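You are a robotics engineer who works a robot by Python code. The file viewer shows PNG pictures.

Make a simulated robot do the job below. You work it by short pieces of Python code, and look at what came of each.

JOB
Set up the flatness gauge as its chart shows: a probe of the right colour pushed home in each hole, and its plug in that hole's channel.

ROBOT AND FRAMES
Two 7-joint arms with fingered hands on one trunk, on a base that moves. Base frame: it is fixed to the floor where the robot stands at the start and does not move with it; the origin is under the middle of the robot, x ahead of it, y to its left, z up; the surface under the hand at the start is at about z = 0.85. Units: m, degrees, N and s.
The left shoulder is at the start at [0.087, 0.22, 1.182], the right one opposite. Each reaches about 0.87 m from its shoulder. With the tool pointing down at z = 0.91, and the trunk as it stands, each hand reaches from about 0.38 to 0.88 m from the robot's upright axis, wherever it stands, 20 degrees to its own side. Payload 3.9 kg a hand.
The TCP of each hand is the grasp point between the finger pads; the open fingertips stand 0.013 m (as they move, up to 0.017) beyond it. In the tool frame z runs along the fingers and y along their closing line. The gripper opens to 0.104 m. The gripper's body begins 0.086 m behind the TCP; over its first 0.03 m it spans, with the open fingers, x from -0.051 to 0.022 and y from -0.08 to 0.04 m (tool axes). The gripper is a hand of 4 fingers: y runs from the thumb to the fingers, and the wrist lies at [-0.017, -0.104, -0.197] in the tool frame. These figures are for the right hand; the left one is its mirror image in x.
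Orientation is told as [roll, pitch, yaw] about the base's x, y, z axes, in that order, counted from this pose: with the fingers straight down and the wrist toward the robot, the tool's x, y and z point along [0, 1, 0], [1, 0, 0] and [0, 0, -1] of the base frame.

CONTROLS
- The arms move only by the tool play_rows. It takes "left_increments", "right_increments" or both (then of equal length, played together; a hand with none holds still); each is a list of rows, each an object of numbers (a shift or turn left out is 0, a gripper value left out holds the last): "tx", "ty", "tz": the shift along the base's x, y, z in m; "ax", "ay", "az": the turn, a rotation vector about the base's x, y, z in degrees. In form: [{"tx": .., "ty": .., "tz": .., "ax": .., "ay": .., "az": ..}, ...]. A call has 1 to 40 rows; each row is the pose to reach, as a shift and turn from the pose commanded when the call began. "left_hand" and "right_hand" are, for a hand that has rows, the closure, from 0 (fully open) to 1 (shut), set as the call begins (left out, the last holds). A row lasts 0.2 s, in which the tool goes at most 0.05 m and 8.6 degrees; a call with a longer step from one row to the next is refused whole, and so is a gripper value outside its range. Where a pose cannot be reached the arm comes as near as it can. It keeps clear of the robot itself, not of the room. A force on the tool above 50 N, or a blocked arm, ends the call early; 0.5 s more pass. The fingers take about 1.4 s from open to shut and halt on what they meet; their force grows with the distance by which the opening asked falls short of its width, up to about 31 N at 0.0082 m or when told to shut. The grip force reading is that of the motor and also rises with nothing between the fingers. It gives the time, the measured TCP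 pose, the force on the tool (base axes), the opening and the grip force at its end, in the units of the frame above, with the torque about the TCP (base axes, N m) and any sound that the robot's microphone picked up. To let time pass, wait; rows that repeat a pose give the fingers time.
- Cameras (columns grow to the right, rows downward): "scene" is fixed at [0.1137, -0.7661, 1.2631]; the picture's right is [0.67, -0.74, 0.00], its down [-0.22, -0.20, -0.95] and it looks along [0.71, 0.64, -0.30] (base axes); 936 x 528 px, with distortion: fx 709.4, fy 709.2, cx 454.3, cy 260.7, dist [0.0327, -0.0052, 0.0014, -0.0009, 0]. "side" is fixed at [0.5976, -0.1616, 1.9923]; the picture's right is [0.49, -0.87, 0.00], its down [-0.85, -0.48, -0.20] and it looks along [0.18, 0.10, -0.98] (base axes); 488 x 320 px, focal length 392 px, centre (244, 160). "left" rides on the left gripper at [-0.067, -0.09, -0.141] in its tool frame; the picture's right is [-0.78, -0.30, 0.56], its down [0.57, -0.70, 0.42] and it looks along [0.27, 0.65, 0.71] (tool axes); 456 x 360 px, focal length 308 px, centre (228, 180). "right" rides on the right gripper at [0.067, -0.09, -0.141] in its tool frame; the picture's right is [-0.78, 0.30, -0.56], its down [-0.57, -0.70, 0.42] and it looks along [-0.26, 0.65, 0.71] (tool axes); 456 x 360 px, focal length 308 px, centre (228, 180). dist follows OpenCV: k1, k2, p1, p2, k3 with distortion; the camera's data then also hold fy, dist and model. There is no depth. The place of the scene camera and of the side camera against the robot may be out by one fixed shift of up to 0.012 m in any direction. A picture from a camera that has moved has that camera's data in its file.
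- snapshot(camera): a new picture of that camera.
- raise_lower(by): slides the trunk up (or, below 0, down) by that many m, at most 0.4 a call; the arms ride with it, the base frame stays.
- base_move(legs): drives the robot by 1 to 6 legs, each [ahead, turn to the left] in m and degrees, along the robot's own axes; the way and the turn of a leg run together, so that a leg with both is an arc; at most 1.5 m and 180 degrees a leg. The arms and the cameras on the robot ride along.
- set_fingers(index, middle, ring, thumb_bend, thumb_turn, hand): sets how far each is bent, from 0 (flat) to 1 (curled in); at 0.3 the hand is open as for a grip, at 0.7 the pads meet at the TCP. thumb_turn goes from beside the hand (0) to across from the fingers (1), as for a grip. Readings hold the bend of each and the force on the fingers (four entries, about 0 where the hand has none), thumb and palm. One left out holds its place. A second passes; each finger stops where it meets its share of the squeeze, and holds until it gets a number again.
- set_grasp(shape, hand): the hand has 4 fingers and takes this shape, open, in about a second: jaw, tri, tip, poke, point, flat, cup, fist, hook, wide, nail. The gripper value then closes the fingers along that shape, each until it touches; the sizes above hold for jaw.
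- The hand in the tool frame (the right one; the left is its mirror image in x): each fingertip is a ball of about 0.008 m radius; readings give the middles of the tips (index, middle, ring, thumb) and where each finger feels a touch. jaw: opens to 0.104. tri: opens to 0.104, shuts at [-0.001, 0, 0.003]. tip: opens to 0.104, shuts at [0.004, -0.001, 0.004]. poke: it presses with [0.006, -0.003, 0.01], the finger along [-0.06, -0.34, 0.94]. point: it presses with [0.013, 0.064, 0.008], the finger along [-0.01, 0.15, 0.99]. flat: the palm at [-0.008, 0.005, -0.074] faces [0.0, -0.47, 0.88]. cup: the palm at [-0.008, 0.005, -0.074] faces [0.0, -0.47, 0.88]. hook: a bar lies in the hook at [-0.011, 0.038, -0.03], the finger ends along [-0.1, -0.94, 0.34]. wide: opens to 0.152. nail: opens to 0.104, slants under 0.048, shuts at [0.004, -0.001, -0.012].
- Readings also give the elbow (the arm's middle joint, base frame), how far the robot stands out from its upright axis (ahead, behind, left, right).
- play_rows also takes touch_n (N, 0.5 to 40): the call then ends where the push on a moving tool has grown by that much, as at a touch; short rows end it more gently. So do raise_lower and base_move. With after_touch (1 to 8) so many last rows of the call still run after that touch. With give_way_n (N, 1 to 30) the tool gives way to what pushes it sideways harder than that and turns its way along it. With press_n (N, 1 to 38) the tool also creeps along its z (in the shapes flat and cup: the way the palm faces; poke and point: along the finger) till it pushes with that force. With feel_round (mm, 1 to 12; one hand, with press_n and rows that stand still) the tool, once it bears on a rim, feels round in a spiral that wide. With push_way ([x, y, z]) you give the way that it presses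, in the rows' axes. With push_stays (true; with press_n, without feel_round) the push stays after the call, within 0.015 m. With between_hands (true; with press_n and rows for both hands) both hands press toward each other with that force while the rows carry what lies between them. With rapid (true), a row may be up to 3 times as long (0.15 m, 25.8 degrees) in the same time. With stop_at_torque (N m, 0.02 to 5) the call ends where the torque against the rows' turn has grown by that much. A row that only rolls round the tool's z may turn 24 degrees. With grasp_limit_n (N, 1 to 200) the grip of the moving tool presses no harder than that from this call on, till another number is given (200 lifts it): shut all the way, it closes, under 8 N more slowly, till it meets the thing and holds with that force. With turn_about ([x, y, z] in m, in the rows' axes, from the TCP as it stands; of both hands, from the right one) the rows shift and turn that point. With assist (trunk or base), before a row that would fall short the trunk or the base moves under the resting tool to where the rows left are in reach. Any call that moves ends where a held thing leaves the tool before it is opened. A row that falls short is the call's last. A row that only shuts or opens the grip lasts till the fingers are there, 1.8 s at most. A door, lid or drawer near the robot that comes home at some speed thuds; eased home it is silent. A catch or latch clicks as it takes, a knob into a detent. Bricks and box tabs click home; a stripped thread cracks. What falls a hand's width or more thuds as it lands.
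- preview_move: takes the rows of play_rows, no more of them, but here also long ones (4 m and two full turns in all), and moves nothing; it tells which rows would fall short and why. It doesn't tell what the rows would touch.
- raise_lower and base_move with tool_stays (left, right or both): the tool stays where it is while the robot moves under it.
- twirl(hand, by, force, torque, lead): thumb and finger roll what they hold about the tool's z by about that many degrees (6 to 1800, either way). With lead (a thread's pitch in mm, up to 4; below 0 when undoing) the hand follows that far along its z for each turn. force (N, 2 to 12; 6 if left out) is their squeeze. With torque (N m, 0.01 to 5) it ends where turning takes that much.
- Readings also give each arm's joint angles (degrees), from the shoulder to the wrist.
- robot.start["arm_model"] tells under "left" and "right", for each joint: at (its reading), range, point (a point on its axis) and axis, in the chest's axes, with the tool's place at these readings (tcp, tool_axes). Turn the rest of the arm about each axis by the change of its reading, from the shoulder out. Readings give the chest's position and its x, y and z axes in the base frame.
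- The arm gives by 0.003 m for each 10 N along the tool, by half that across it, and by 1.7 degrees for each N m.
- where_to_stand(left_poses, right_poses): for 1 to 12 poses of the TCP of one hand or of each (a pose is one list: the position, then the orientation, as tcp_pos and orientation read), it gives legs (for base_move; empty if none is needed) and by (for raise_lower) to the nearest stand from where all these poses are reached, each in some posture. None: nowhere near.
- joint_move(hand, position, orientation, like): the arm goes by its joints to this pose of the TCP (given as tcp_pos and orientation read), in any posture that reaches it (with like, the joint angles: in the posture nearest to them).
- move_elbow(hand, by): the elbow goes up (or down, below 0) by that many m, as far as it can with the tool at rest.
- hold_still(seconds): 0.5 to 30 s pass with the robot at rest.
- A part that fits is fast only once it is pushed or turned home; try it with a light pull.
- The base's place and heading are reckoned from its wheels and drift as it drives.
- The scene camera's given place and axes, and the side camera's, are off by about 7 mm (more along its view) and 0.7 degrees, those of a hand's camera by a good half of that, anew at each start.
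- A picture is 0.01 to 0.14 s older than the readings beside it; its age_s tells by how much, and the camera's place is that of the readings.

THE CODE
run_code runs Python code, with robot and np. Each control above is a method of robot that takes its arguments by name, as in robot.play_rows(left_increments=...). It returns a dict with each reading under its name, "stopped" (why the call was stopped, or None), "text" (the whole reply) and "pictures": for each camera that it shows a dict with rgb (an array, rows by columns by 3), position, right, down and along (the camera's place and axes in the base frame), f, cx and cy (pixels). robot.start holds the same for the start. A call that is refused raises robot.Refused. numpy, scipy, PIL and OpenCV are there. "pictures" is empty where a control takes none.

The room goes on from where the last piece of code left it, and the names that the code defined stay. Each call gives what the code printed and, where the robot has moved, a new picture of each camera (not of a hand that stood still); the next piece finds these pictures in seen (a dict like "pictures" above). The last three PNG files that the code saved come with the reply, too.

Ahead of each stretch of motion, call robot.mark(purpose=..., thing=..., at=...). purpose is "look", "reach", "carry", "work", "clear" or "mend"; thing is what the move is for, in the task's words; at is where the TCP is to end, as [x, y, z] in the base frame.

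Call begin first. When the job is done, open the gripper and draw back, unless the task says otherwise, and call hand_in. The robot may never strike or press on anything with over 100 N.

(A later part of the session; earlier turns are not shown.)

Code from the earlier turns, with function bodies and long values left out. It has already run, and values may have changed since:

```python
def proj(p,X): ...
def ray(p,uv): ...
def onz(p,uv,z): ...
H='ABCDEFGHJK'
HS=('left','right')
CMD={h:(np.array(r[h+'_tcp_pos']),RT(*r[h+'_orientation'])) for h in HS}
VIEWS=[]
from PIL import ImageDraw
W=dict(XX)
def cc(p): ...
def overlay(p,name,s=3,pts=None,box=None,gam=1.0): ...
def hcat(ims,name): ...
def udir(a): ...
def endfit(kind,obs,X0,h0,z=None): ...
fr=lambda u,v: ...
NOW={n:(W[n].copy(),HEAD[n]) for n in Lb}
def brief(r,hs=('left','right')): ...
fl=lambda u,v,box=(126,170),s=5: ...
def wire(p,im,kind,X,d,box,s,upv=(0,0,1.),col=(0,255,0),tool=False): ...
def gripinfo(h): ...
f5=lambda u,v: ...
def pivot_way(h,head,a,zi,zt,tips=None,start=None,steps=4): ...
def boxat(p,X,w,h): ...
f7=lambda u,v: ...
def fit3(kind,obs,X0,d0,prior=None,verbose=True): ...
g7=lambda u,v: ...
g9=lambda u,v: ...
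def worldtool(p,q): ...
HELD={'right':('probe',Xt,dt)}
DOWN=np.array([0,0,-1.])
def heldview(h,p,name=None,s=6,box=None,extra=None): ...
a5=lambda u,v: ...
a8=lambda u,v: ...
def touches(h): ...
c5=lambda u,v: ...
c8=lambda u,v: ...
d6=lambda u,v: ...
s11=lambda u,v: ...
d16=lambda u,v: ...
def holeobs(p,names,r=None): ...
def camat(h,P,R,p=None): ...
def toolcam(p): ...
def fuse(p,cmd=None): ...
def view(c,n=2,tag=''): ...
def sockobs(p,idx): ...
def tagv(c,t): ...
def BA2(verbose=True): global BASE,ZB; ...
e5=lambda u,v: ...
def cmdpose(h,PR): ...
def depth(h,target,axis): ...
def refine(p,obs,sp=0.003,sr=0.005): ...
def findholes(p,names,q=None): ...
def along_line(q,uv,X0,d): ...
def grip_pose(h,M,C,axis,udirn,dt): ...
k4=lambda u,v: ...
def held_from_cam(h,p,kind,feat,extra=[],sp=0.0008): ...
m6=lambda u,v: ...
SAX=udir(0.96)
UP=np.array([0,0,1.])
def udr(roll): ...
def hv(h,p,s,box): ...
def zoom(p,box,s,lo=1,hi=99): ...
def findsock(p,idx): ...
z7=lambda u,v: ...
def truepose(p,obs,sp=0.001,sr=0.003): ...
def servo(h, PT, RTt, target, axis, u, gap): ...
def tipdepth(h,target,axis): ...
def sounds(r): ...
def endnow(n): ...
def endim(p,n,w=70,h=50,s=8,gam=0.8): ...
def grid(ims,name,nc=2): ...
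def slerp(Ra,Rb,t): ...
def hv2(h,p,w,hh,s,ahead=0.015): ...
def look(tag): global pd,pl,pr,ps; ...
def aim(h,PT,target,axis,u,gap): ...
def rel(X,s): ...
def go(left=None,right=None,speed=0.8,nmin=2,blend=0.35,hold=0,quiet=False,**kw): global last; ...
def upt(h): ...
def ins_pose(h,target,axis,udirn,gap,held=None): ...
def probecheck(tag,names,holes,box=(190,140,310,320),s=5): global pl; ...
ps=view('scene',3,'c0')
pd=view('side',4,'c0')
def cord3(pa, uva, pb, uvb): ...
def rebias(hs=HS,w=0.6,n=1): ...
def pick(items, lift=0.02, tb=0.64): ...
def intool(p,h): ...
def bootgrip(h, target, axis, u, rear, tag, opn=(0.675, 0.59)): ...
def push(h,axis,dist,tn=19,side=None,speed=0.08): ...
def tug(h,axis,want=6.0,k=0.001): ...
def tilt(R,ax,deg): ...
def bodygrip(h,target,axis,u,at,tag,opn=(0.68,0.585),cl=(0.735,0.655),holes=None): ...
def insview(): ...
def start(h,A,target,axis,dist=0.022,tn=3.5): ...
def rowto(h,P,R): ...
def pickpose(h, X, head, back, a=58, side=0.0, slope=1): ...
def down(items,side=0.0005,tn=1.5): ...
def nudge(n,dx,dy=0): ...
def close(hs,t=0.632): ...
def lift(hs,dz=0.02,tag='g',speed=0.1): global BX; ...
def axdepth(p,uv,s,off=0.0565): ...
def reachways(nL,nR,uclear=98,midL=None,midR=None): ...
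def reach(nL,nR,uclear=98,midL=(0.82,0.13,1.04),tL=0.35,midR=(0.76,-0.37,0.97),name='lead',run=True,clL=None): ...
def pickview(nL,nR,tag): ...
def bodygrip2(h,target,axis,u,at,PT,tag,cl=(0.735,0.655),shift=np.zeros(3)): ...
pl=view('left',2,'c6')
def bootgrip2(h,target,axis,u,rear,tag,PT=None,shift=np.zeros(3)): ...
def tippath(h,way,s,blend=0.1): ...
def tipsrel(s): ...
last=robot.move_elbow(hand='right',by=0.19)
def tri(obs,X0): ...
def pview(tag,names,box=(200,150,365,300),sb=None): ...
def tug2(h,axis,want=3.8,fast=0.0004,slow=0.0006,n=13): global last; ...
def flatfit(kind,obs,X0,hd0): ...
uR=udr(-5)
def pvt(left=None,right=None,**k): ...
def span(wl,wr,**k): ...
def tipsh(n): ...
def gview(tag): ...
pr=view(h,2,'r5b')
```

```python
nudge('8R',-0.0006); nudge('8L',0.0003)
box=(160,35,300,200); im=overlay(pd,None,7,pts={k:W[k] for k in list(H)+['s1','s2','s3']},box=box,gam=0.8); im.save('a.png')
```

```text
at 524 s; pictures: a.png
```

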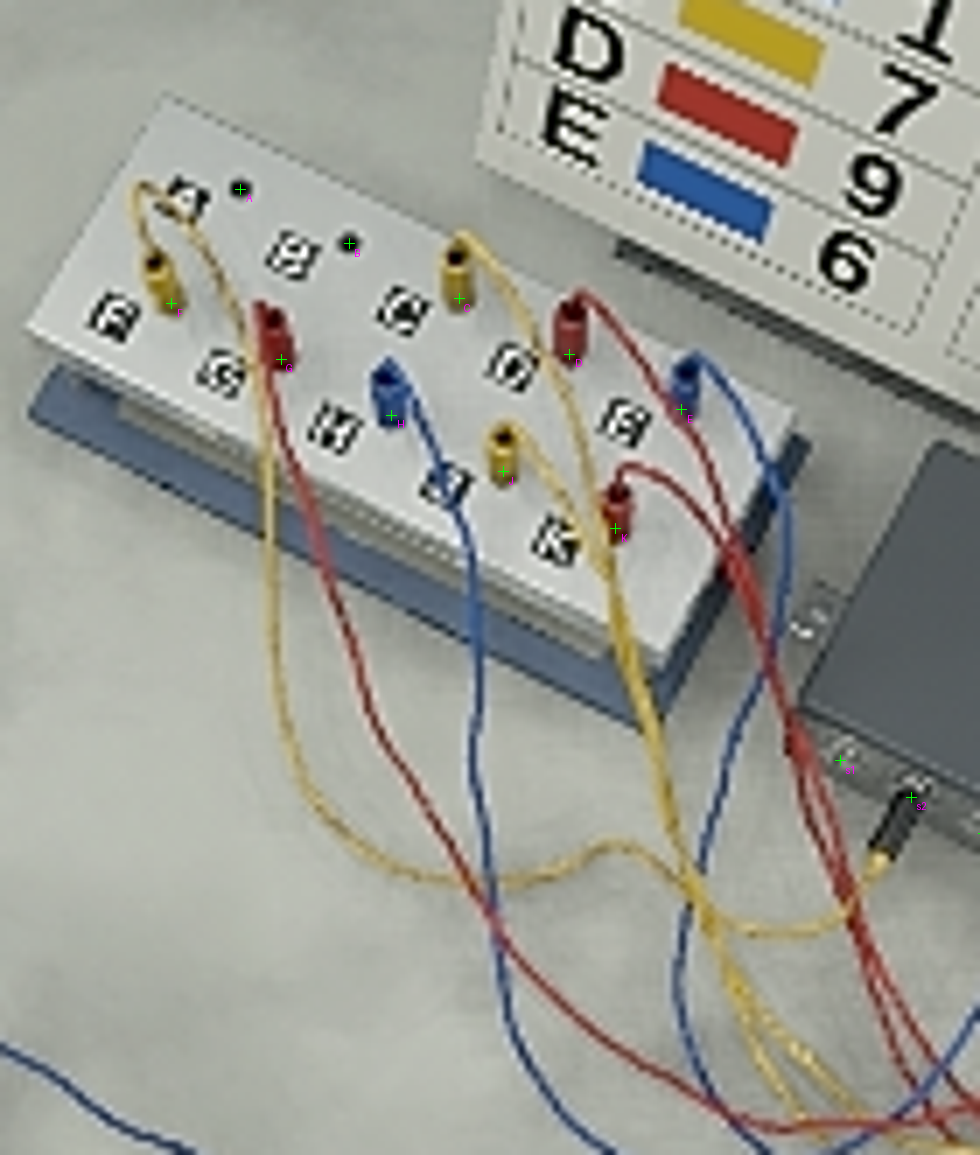

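```python
box=(430,220,560,370); im=overlay(ps,None,7,pts={k:W[k] for k in ['s1','s2','s3','s4']},box=box,gam=0.7)
b2=(245,105,320,205); im2=overlay(pd,None,10,pts={k:W[k] for k in ['s1','s2','s3','s4']},box=b2,gam=0.8)
hcat([im,im2],'a.png')
print([ (p['tag']) for p in VIEWS if p['cam']=='scene'][-25:])
```

```text
['H10', 'H12', 'H13', 'H14', 'h5', 'g5', 'G1', 'G2', 'G3', 'G4', 'G5', 'G6', 'G7', 'G8', 'G9', 'G10', 'G11', 'G12', 'G13', 'G14', 'G15', 'G16', 'r5o', 'x8', 'h8']
at 524 s; pictures: a.png
```

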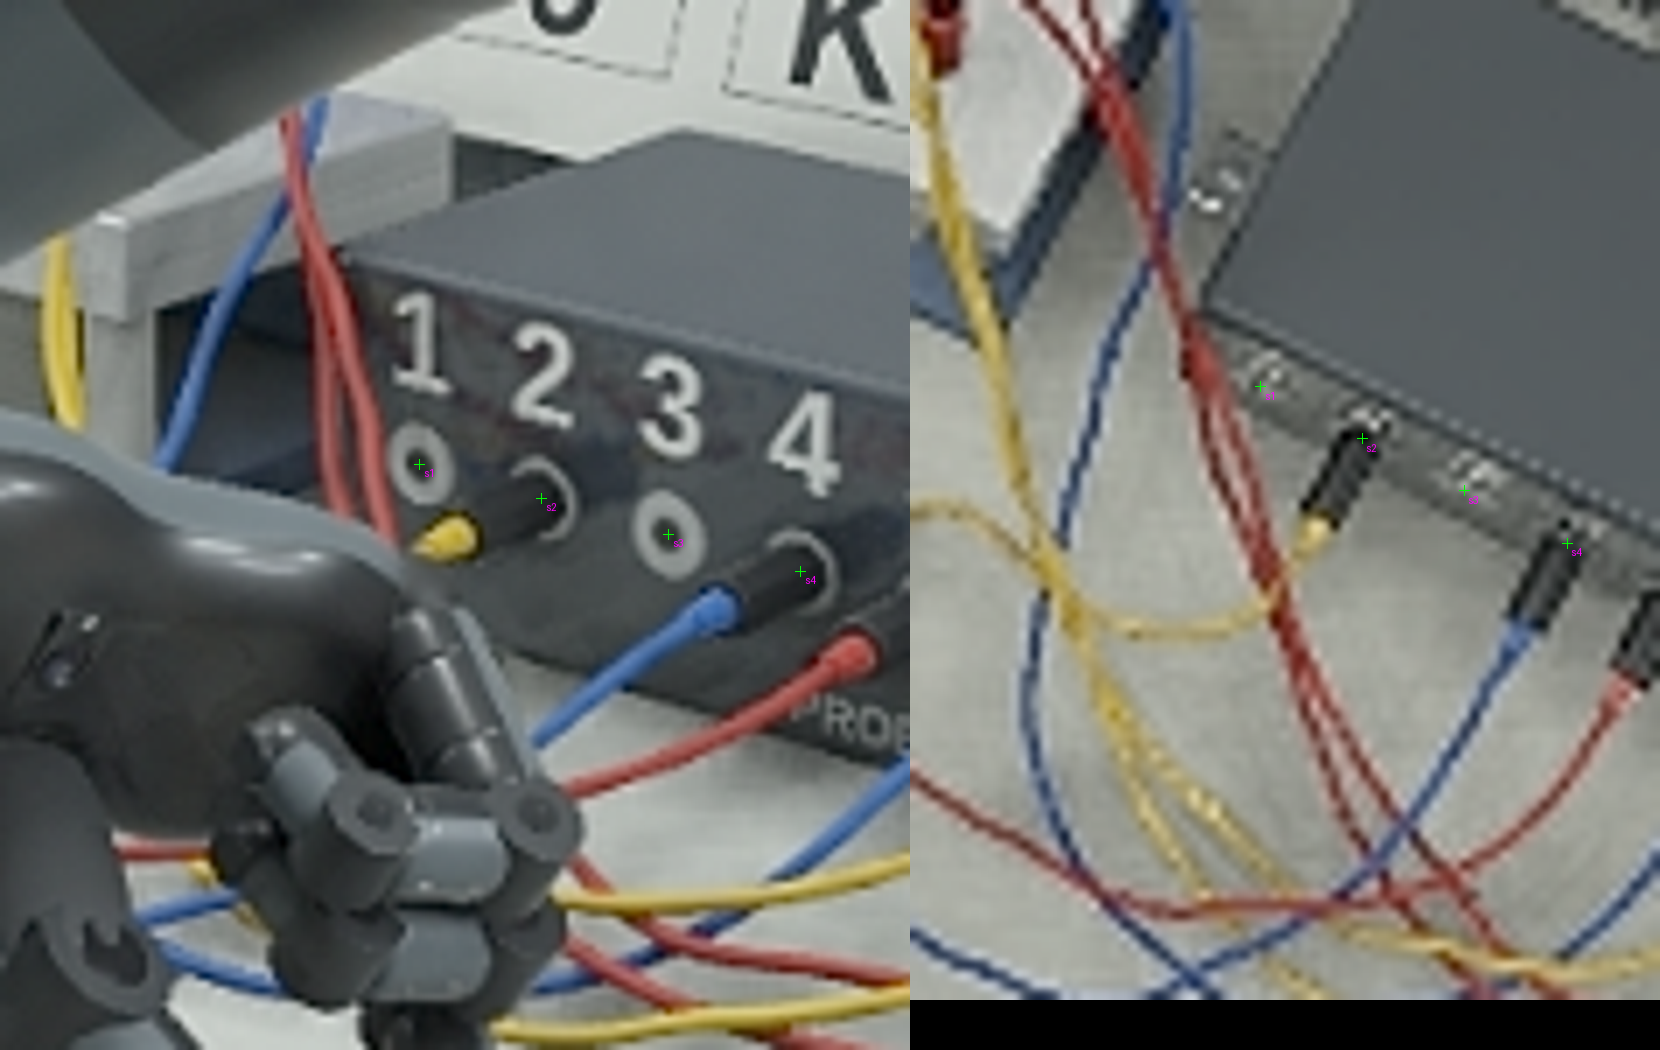

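```python
def match(uv,poly):
    poly=np.array(poly,float); t=np.linspace(0,len(poly)-1,300); PP=np.c_[np.interp(t,range(len(poly)),poly[:,0]),np.interp(t,range(len(poly)),poly[:,1])]
    q=cc(ps); d=ray(q,uv); ss=np.linspace(0.85,1.2,700); X=q['position']+ss[:,None]*d; U=proj(cc(pd),X)
    D=np.linalg.norm(U[:,None]-PP[None],axis=2); i,j=np.unravel_index(D.argmin(),D.shape); return X[i],D.min()
sp=lambda L:[(430+x/7,220+y/7) for x,y in L]; dp=lambda L:[(245+(x-910)/10,105+y/10) for x,y in L]
polyA=dp([(1090,20),(1130,150),(1160,250),(1200,350),(1240,440),(1275,570),(1310,680),(1400,820),(1480,920)])
polyB=dp([(1040,15),(1110,110),(1160,250),(1190,360),(1215,450),(1265,580),(1300,690),(1360,840),(1450,950)])
for nm,L,po in (('a',[(292,130),(305,215),(335,290),(360,370),(372,450),(385,530)],polyA),('b',[(292,130),(305,215),(320,290),(326,370),(330,450),(342,510)],polyB)):
    for uv in sp(L):
        X,e=match(uv,po); print(nm,rel(X,'s1'),round(e,1))
for x,y in dp([(1240,440),(1215,450),(1250,510),(1275,570),(1310,680)]):
    print([rel(onz(cc(pd),(x,y),z),'s1').tolist() for z in (0.87,0.89,0.91)])
```

```text
a [ 2.3 38.4 67.4] 0.0
a [ 6.5 38.1 47.2] 0.0
a [-15.1  11.6  40.7] 0.0
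a [-24.6  -3.1  28.4] 0.0
a [-58.3 -33.9  26.7] 0.0
a [-59.3 -38.3  10.9] 0.0
b [-47.1  -3.2  85.7] 0.1
b [-45.8  -5.6  67.8] 0.0
b [-48.7 -12.1  53.7] 0.0
b [-34.6  -2.2  30.7] 0.0
b [ 44.8  62.2 -23.1] 0.1
b [ 40.4  55.  -35. ] 0.0
[[-11.9, -1.3, -20.0], [-17.0, -1.9, -0.0], [-22.0, -2.5, 20.0]]
[[-18.1, 3.9, -20.0], [-23.0, 3.2, -0.0], [-28.0, 2.5, 20.0]]
[[-29.4, -13.5, -20.0], [-34.1, -13.8, -0.0], [-38.9, -14.2, 20.0]]
[[-42.0, -28.1, -20.0], [-46.5, -28.2, -0.0], [-51.0, -28.3, 20.0]]
[[-66.4, -51.9, -20.0], [-70.5, -51.6, -0.0], [-74.5, -51.3, 20.0]]
at 524 s; pictures: none, as the robot has not moved
```

```python
print([ (p['tag']) for p in VIEWS if p['cam']=='right'][-45:])
ims=[]
for t in ['G1','G2','H2','x8']:
    try:
        p=tagv('right',t); im=overlay(p,None,2,pts={k:W[k] for k in ['s1','s2','s3','s4']},gam=0.7); ImageDraw.Draw(im).text((4,4),t,fill=(255,255,0)); ims.append(im.resize((820,647)))
    except Exception as e: print(t,e)
grid(ims,'a.png',2)
```

```text
['c9', 'c18', 'c19', 'c20', 'c21', 'c22', 'c23', 'h6', 'g6', 'g6b', 'H1', 'H2', 'H3', 'H4', 'H5', 'H7', 'H8', 'H9', 'H10', 'H11', 'H12', 'H13', 'H14', 'h5', 'g5', 'G1', 'G2', 'G3', 'G4', 'G5', 'G6', 'G7', 'G8', 'G9', 'G10', 'G11', 'G12', 'G13', 'G14', 'G15', 'G16', 'r5o', 'r5b', 'x8', 'h8']
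at 524 s; pictures: a.png
```

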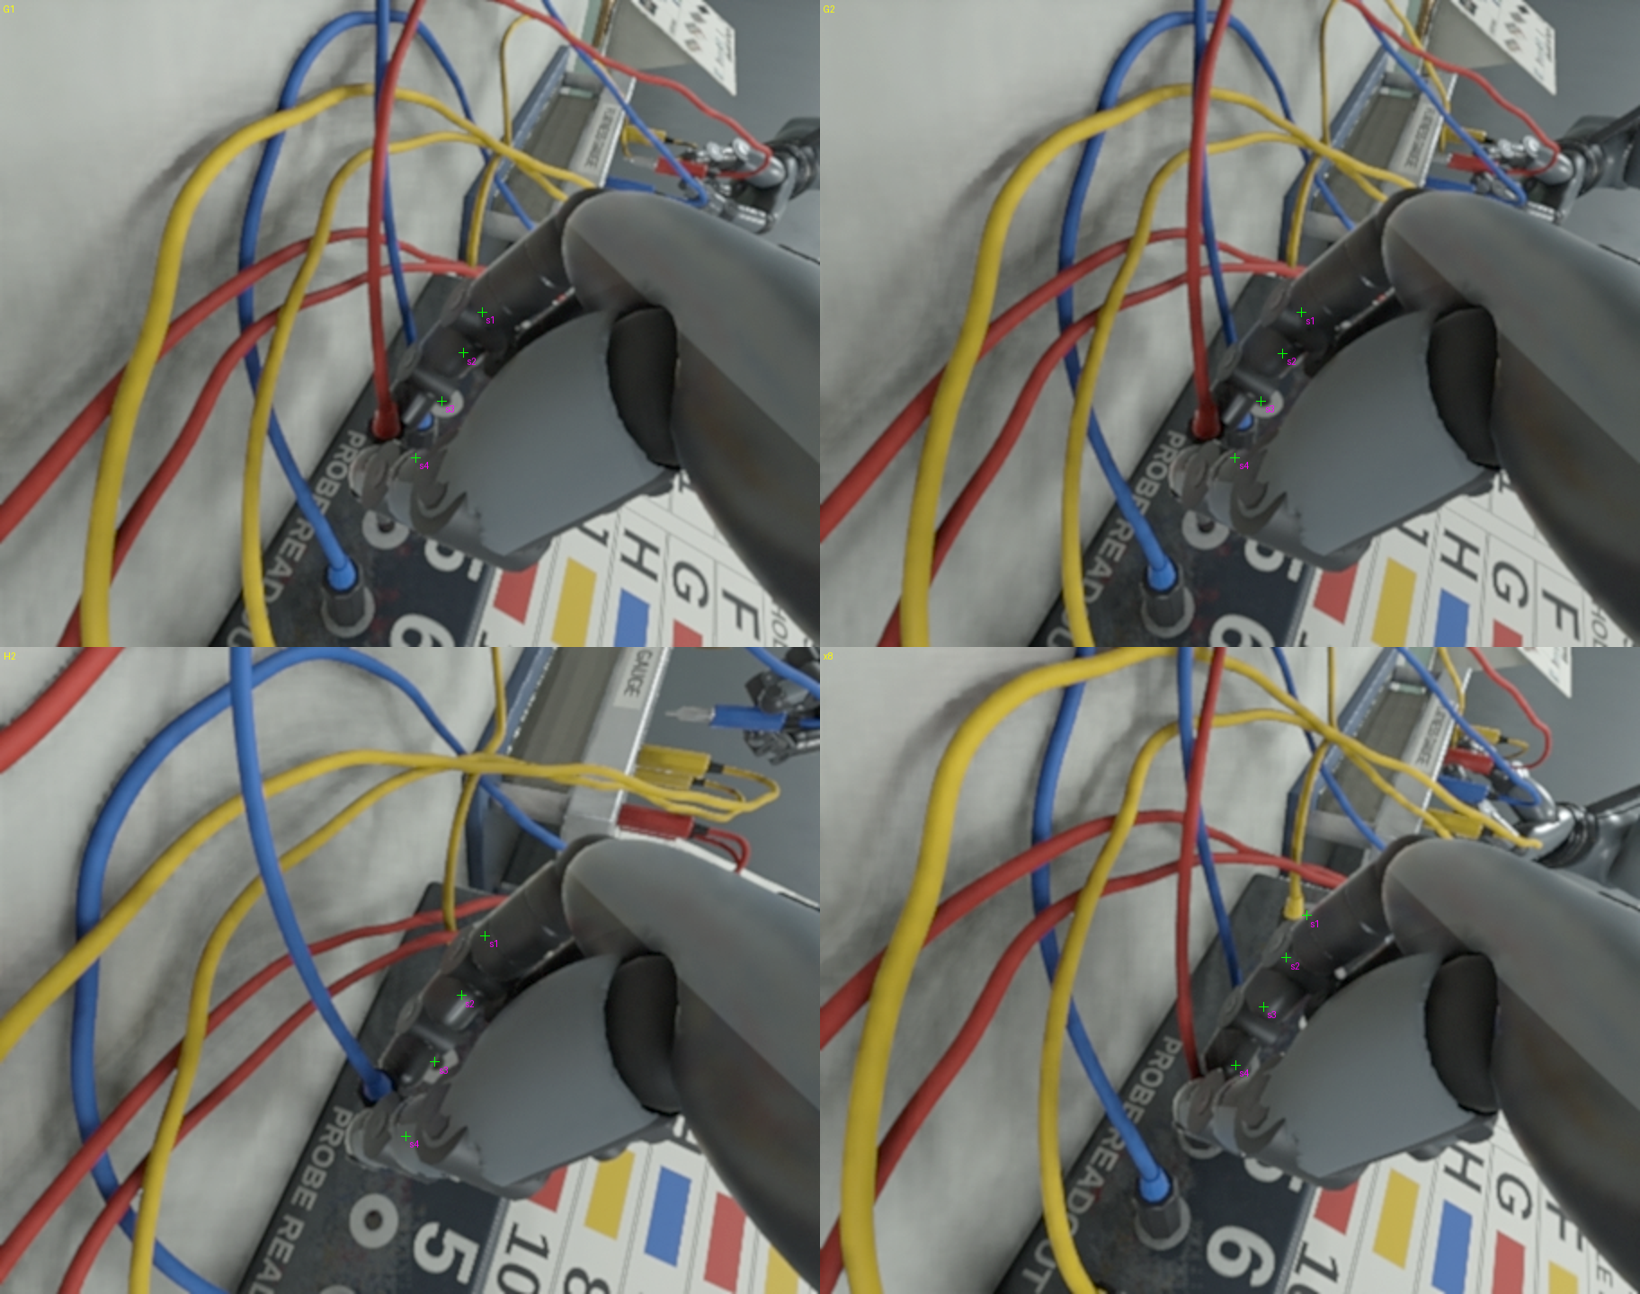

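```python
p=tagv('right','x8'); box=(180,80,320,170); overlay(p,'a.png',11,pts={k:W[k] for k in ['s1','s2','s3','s4']},box=box,gam=0.7)
def match2(p,uv,poly,rng=(0.12,0.42)):
    poly=np.array(poly,float); t=np.linspace(0,len(poly)-1,300); PP=np.c_[np.interp(t,range(len(poly)),poly[:,0]),np.interp(t,range(len(poly)),poly[:,1])]
    q=cc(p); d=ray(q,uv); ss=np.linspace(*rng,700); X=q['position']+ss[:,None]*d; U=proj(cc(pd),X)
    D=np.linalg.norm(U[:,None]-PP[None],axis=2); i,j=np.unravel_index(D.argmin(),D.shape); return X[i],D.min()
k=456/820
for nm,L,po in (('a',[(1090,900),(1160,872),(1225,857),(1290,870),(1335,886)],polyA),('b',[(1090,832),(1160,815),(1240,842),(1300,866),(1340,880)],polyB)):
    for x,y in L:
        X,e=match2(p,((x-820)*k,(y-647)*k),po); print(nm,rel(X,'s1'),round(e,1))
```

```text
a [-101.1 -130.   -31.5] 1.3
a [ -96.4 -107.4  -23.8] 0.0
a [-73.1 -63.9 -21.6] 0.0
a [-52.8 -35.1  -4. ] 0.0
a [-37.1 -17.4  13.2] 0.0
b [-113.  -119.   -36.2] 0.0
b [-99.7 -86.5 -34.3] 0.2
b [-118.2 -114.2    1.7] 0.0
b [-49.4 -26.3  -2. ] 0.0
b [-24.6   3.9  12.2] 0.0
at 524 s; pictures: a.png
```

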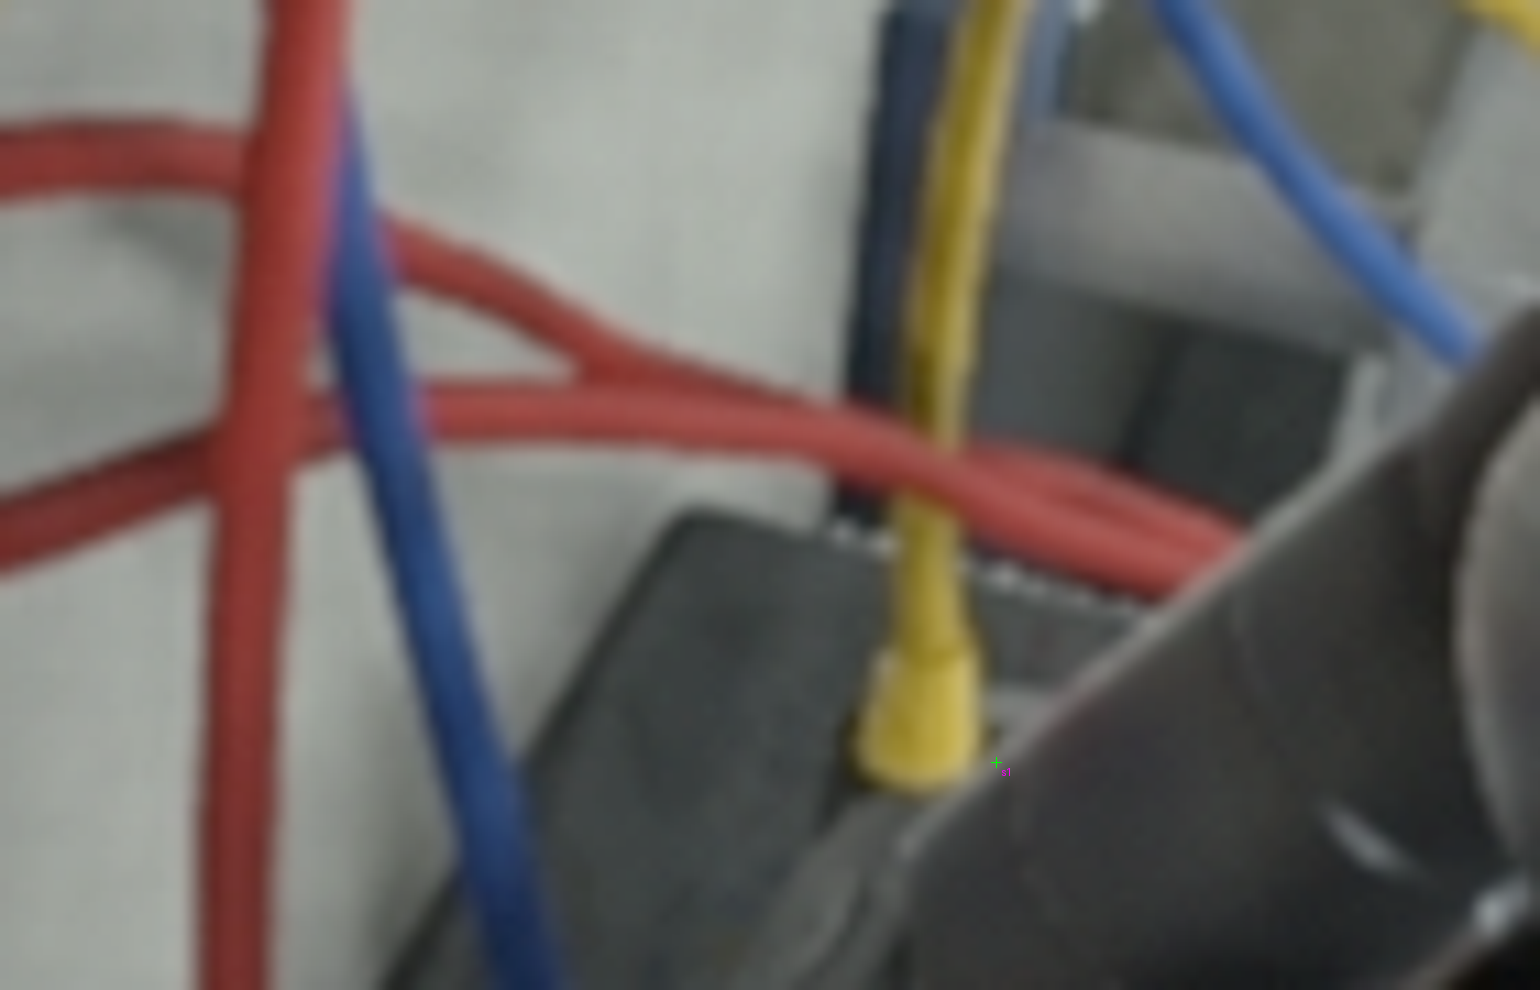

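```python
T=down({'left':('8L',0.010),'right':('8R',0.006)})
close(HS)
```

```text
t 526.9 stopped: stopped in row 5 (left hand): the force on the tool changed by as much as was asked; the commanded pose now lies on the row's line, as far along as the tool got
left tcp [0.616, 0.2911, 0.8638] [58.0, 5.9, 5.9] F [-0.3, -0.8, 1.0] T [0.05, -0.01, -0.01] w 0.0159 ff 1.0 q [-40, 32, -27, 124, -52, -86, 32]
dz [ 0.   0.  -2.4] [1.3, 0.1, 0.0, 0.0, 0.1, 0.1]
left touch world [[0.6145, 0.292, 0.8494], None, None, None]
left index [0.6174 0.2873 0.8578] thumb [0.5869 0.2871 0.8595] tool [-0.0071  0.0016 -0.0002] [-0.0067 -0.0288  0.003 ] forces [1.3, 0.1, 0.0, 0.0, 0.1, 0.1] {'left_touch': [[-0.0117, 0.0001, 0.0085], None, None, None]}
t 528.5 stopped: stopped in row 5 (right hand): the force on the tool changed by as much as was asked; the commanded pose now lies on the row's line, as far along as the tool got
right tcp [0.6243, -0.3453, 0.8637] [-56.1, 5.2, -3.8] F [-1.3, -0.6, 3.1] T [-0.03, 0.06, 0.0] w 0.0159 ff 1.3 q [69, 44, -126, 128, 20, -113, 93]
dz [ 0.   0.  -2.5] [1.4, 0.0, 0.1, 0.1, 1.3, 0.0]
right touch world [[0.6229, -0.3464, 0.8492], None, None, [0.5886, -0.3469, 0.8502]]
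right index [ 0.6253 -0.3421  0.8584] thumb [ 0.593  -0.3416  0.8592] tool [0.0061 0.0013 0.0002] [ 0.007  -0.0309  0.0028] forces [1.4, 0.0, 0.1, 0.1, 1.3, 0.0] {'right_touch': [[0.0114, 0.0, 0.0091], None, None, [0.0116, -0.0341, 0.0126]]}
left w 0.0092 ff 15.0 bend [0.72, 1.0, 1.0, 0.61, 0.96] F [-1.6, 0.1, 4.7] stopped None
left index [0.6184 0.2877 0.8583] thumb [0.5945 0.2864 0.859 ] tool [-0.0065  0.0026  0.0018] [-0.0073 -0.0213  0.0038] forces [17.5, 0.2, 0.0, 0.0, 12.5, 0.1] {'left_touch': [[-0.0088, 0.0001, 0.0049], None, None, [-0.0075, -0.0154, 0.0047]]}
left pinch centre [-0.0069 -0.0094  0.0028] line [ 0.0333  0.996  -0.0833] contacts [([-2.3, -2.5, 3.1], 52), ([-0.2, 5.9, 0.9], 14)]
left touch world [[0.6154, 0.2888, 0.855], None, None, [0.6002, 0.2877, 0.8578]]
right w 0.0095 ff 10.5 bend [0.72, 1.0, 1.0, 0.69, 0.96] F [1.3, 0.3, 5.9] stopped None
right index [ 0.6276 -0.3418  0.8588] thumb [ 0.6027 -0.3431  0.8578] tool [0.0069 0.0024 0.0009] [ 0.0078 -0.0221  0.0051] forces [9.8, 0.0, 0.1, 0.0, 11.6, 0.0] {'right_touch': [[0.0079, -0.0029, 0.0033], None, None, [0.0089, -0.0194, 0.0063]]}
right pinch centre [ 0.0073 -0.0099  0.003 ] line [-0.0362  0.985  -0.1689] contacts [([1.0, -5.3, 2.4], 16), ([1.1, 2.7, 1.2], 40)]
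right touch world [[0.622, -0.3429, 0.8571], None, None, [0.6053, -0.3437, 0.856]]
at 531 s; pictures: scene, right, left, side
```

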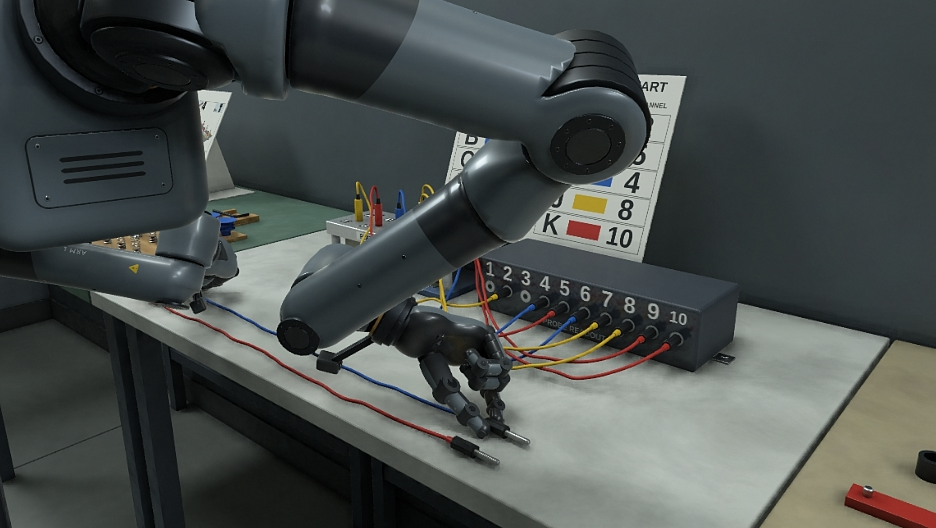

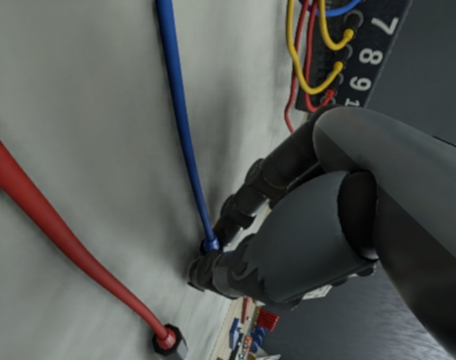

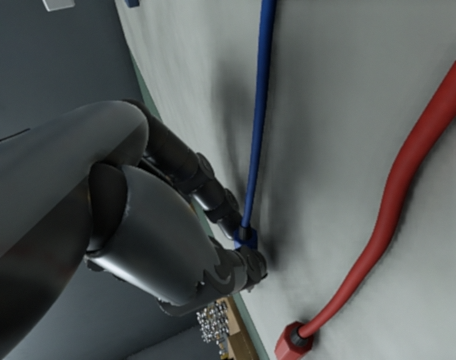

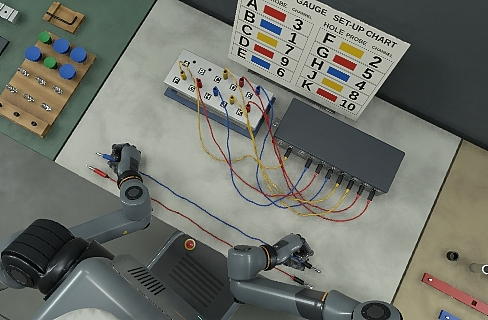

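```python
robot.mark(purpose='carry',thing='blue lead to hole B and channel 1',at=[float(x) for x in W['B']+UP*0.05])
lift(HS,tag='g8')
```

```text
t 532.9 stopped: None
left tcp [0.6156, 0.2863, 0.8832] [57.9, 5.9, 6.0] F [-0.2, 0.5, -0.5] T [0.01, 0.0, 0.0] w 0.0095 ff 10.1 q [-40, 32, -26, 128, -52, -88, 29]
right tcp [0.6242, -0.3441, 0.8847] [-56.0, 5.1, -3.9] F [0.7, 0.2, -0.8] T [-0.01, -0.02, -0.01] w 0.0098 ff 7.9 q [70, 46, -125, 131, 21, -115, 92]
left pinch centre [-0.0069 -0.0073  0.0022] line [0.0082 0.9989 0.0452] contacts [([-0.6, -4.8, -0.2], 7), ([-0.2, 6.1, 1.9], 15)]
[10.2, 0.1, 0.0, 0.1, 10.6, 0.1] [0.71, 1.0, 1.0, 0.61, 0.96]
right pinch centre [ 0.0066 -0.0091  0.0029] line [ 0.0281  0.9741 -0.2245] contacts [([1.2, -5.3, 2.4], 17), ([0.4, 5.4, -1.5], 4)]
[7.4, 0.1, 0.1, 0.1, 7.7, 0.0] [0.73, 1.0, 1.0, 0.69, 0.97]
left err-bias [ 0.8 -1.3 -0.6]
right err-bias [0.9 0.5 1. ]
{'rs': (474, 390, 554, 440), 'rd': (294, 248, 334, 283), 'ld': (84, 133, 124, 168), 'ls': (141, 251, 221, 301)}
at 533 s; pictures: scene, right, left, side, a.png, b.png
```

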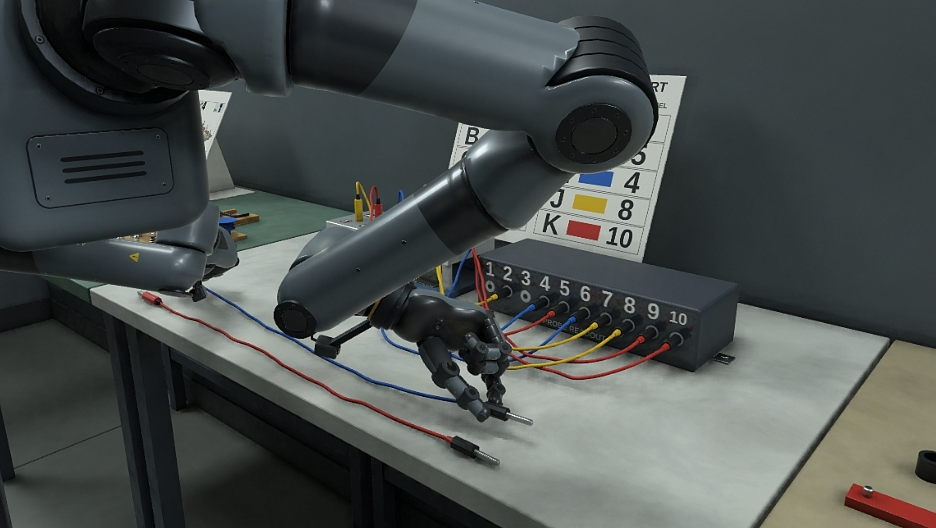

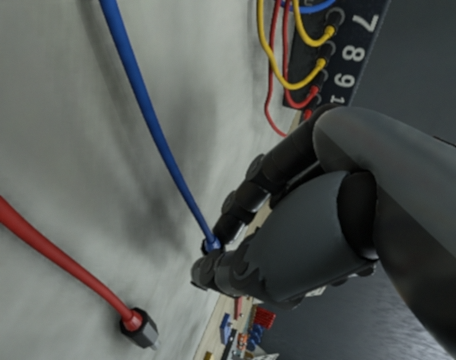

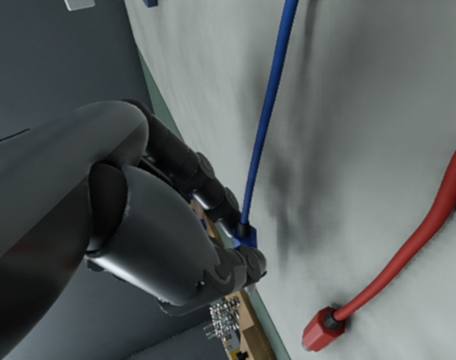

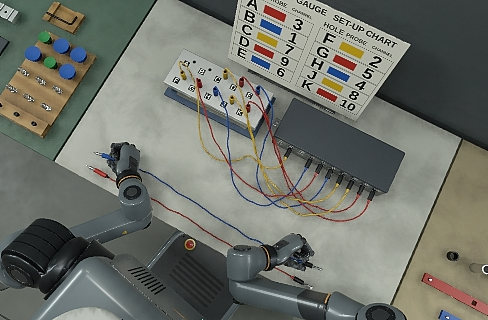

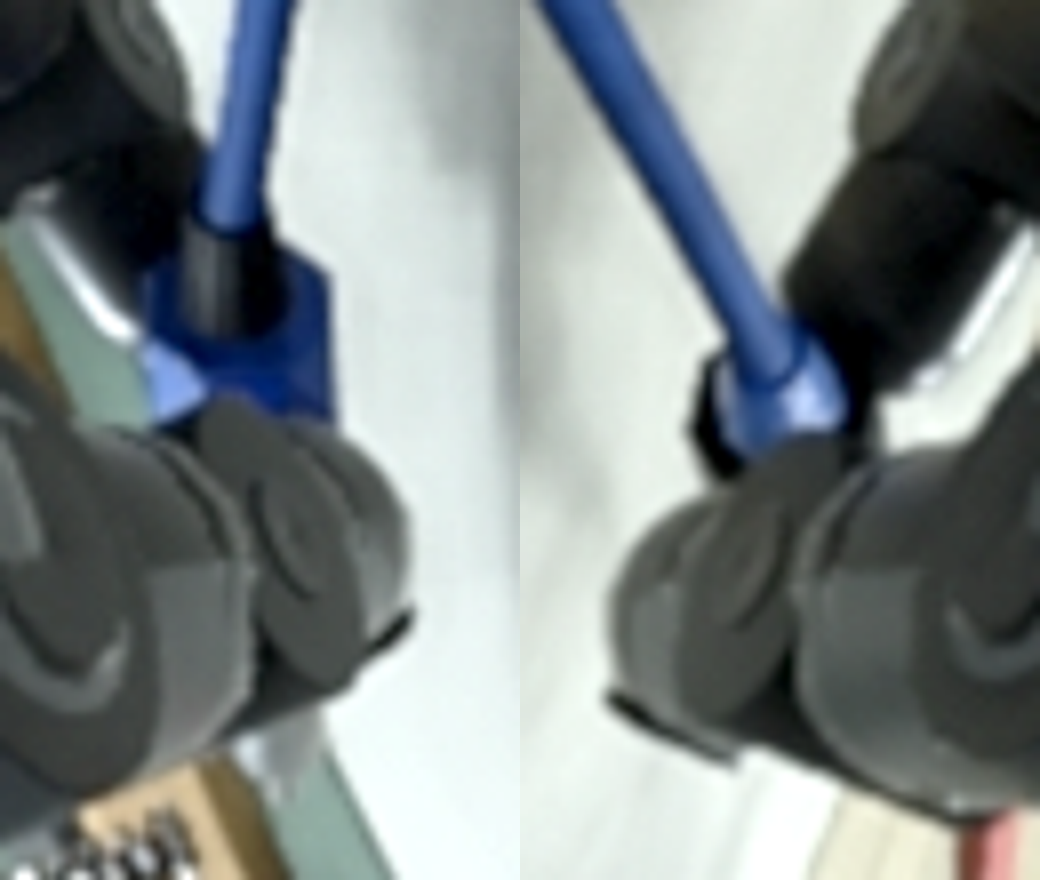

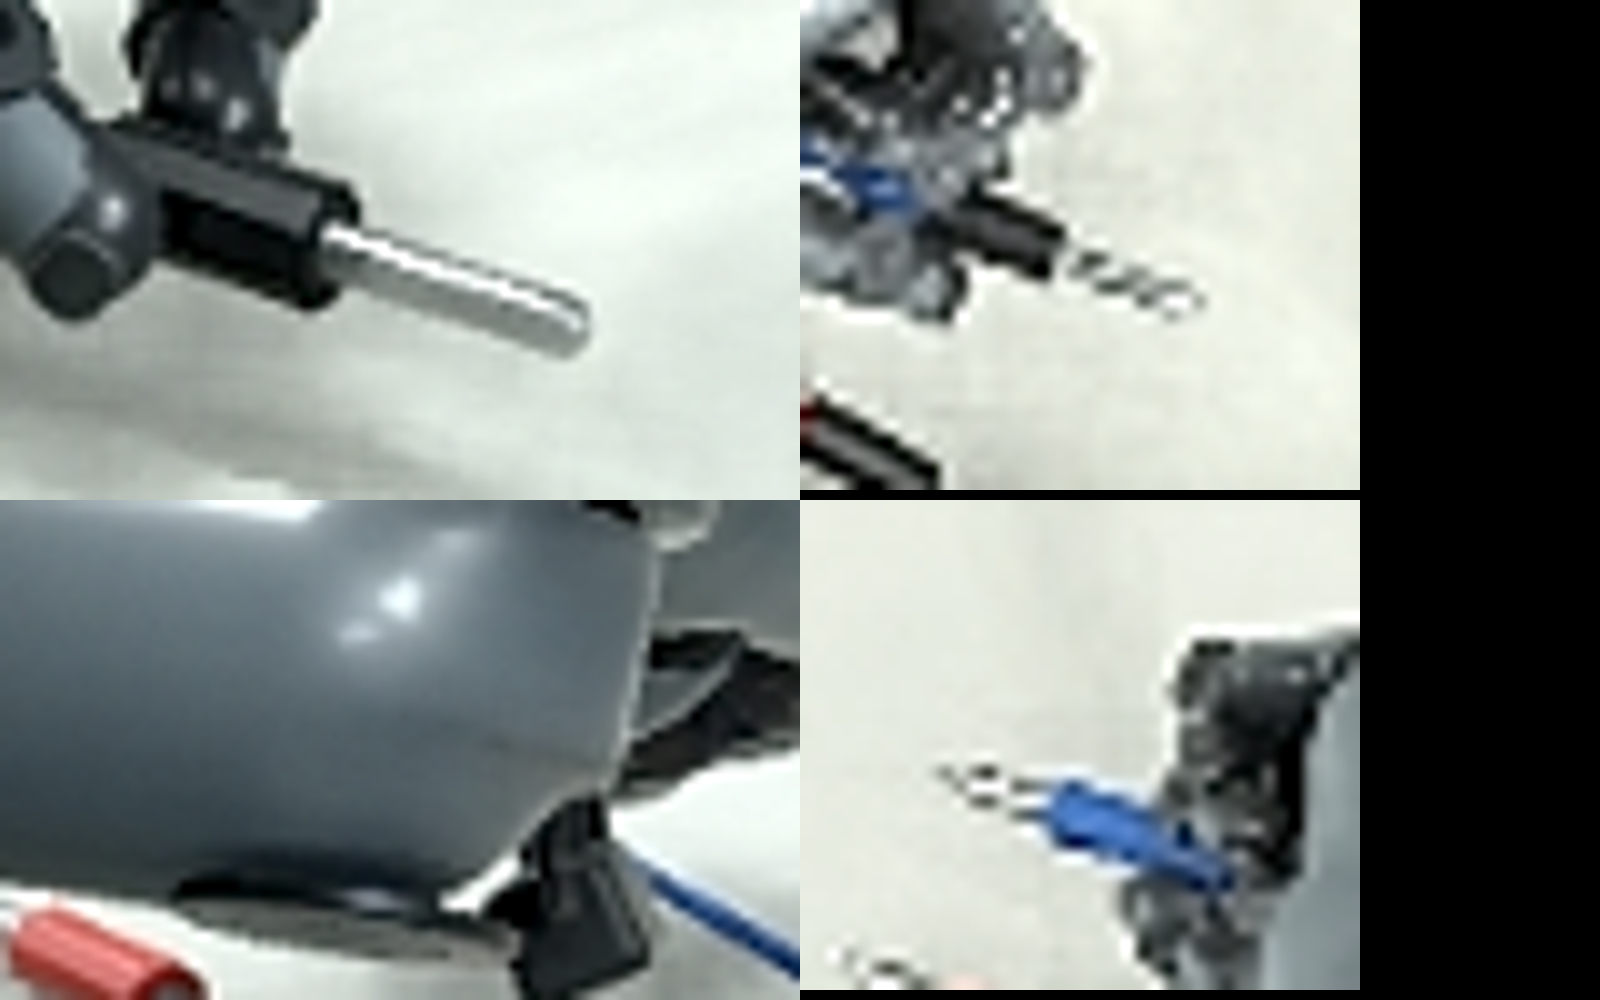

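```python
Lp=lambda x,y:(215+x/8,195+y/8); Rp=lambda x,y:(180+(x-520)/8,195+y/8)
RS=lambda x,y:(BX['rs'][0]+x/10,BX['rs'][1]+y/10); RD=lambda x,y:(BX['rd'][0]+(x-800)/14,BX['rd'][1]+y/14); LD=lambda x,y:(BX['ld'][0]+(x-800)/14,BX['ld'][1]+(y-500)/14)
held_from_cam('left',pl,'probe',[('rear',Lp(238,318),1.0),('boot',Lp(232,222),1.0),('tip',Lp(284,797),0.7)],extra=[(intool(pd,'left'),'tip',LD(938,770),0.6),(intool(pd,'left'),'front',LD(1058,810),0.5)],sp=0.0015)
held_from_cam('right',pr,'plug',[('rear',Rp(784,415),1.0),('boot',Rp(768,357),1.0)],extra=[(intool(ps,'right'),'tip',RS(578,330),0.6),(intool(ps,'right'),'front',RS(333,247),0.7),(intool(pd,'right'),'tip',RD(1197,305),0.6),(intool(pd,'right'),'front',RD(1058,252),0.6)],sp=0.0015)
print(HELD); insview()
uL=udir(98)
TL=cmdpose('left',ins_pose('left',W['B'],DOWN,uL,0.011)); TR=cmdpose('right',ins_pose('right',W['s1'],SAX,uR,0.009))
print(TL[0],TR[0]); print(uR,uL)
for nm,(P,R) in (('L',TL),('R',TR)): print(nm,np.round(R,2))
```

```text
probe [-0.0022 -0.008   0.0129] [ 0.5202 -0.0981  0.8484] [ 0.1 -0.2 -0.2  0.  -0.1 -0.3 -0.5  0.5 -0.5  0.3  0.2  0.2 -0.1]
pinch along -11.6 off [ 1.3  0.4 -0.8] tilt 58.5
plug [ 0.0042 -0.0065  0.0098] [-0.5315  0.239   0.8126] [-0.2 -0.8  0.3  0.6  0.3 -0.2 -0.1  0.1 -0.4  0.2 -0.2  0.8 -0.4 -0.1 -0.2]
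pinch along -7.4 off [-1.6 -0.1 -1. ] tilt 56.8
{'right': ('plug', array([ 0.0042, -0.0065,  0.0098]), array([-0.5315,  0.239 ,  0.8126])), 'left': ('probe', array([-0.0022, -0.008 ,  0.0129]), array([ 0.5202, -0.0981,  0.8484]))}
[0.971  0.1709 1.0058] [ 0.8115 -0.1188  0.8981]
[-0.0015  0.0871  0.9962] [-0.1392  0.9903  0.    ]
L [[-0.07  0.99  0.16]
 [ 0.85  0.14 -0.51]
 [-0.52  0.1  -0.85]]
R [[-0.53  0.22  0.82]
 [ 0.04  0.97 -0.24]
 [-0.85 -0.09 -0.53]]
at 533 s; pictures: a.png, b.png
```

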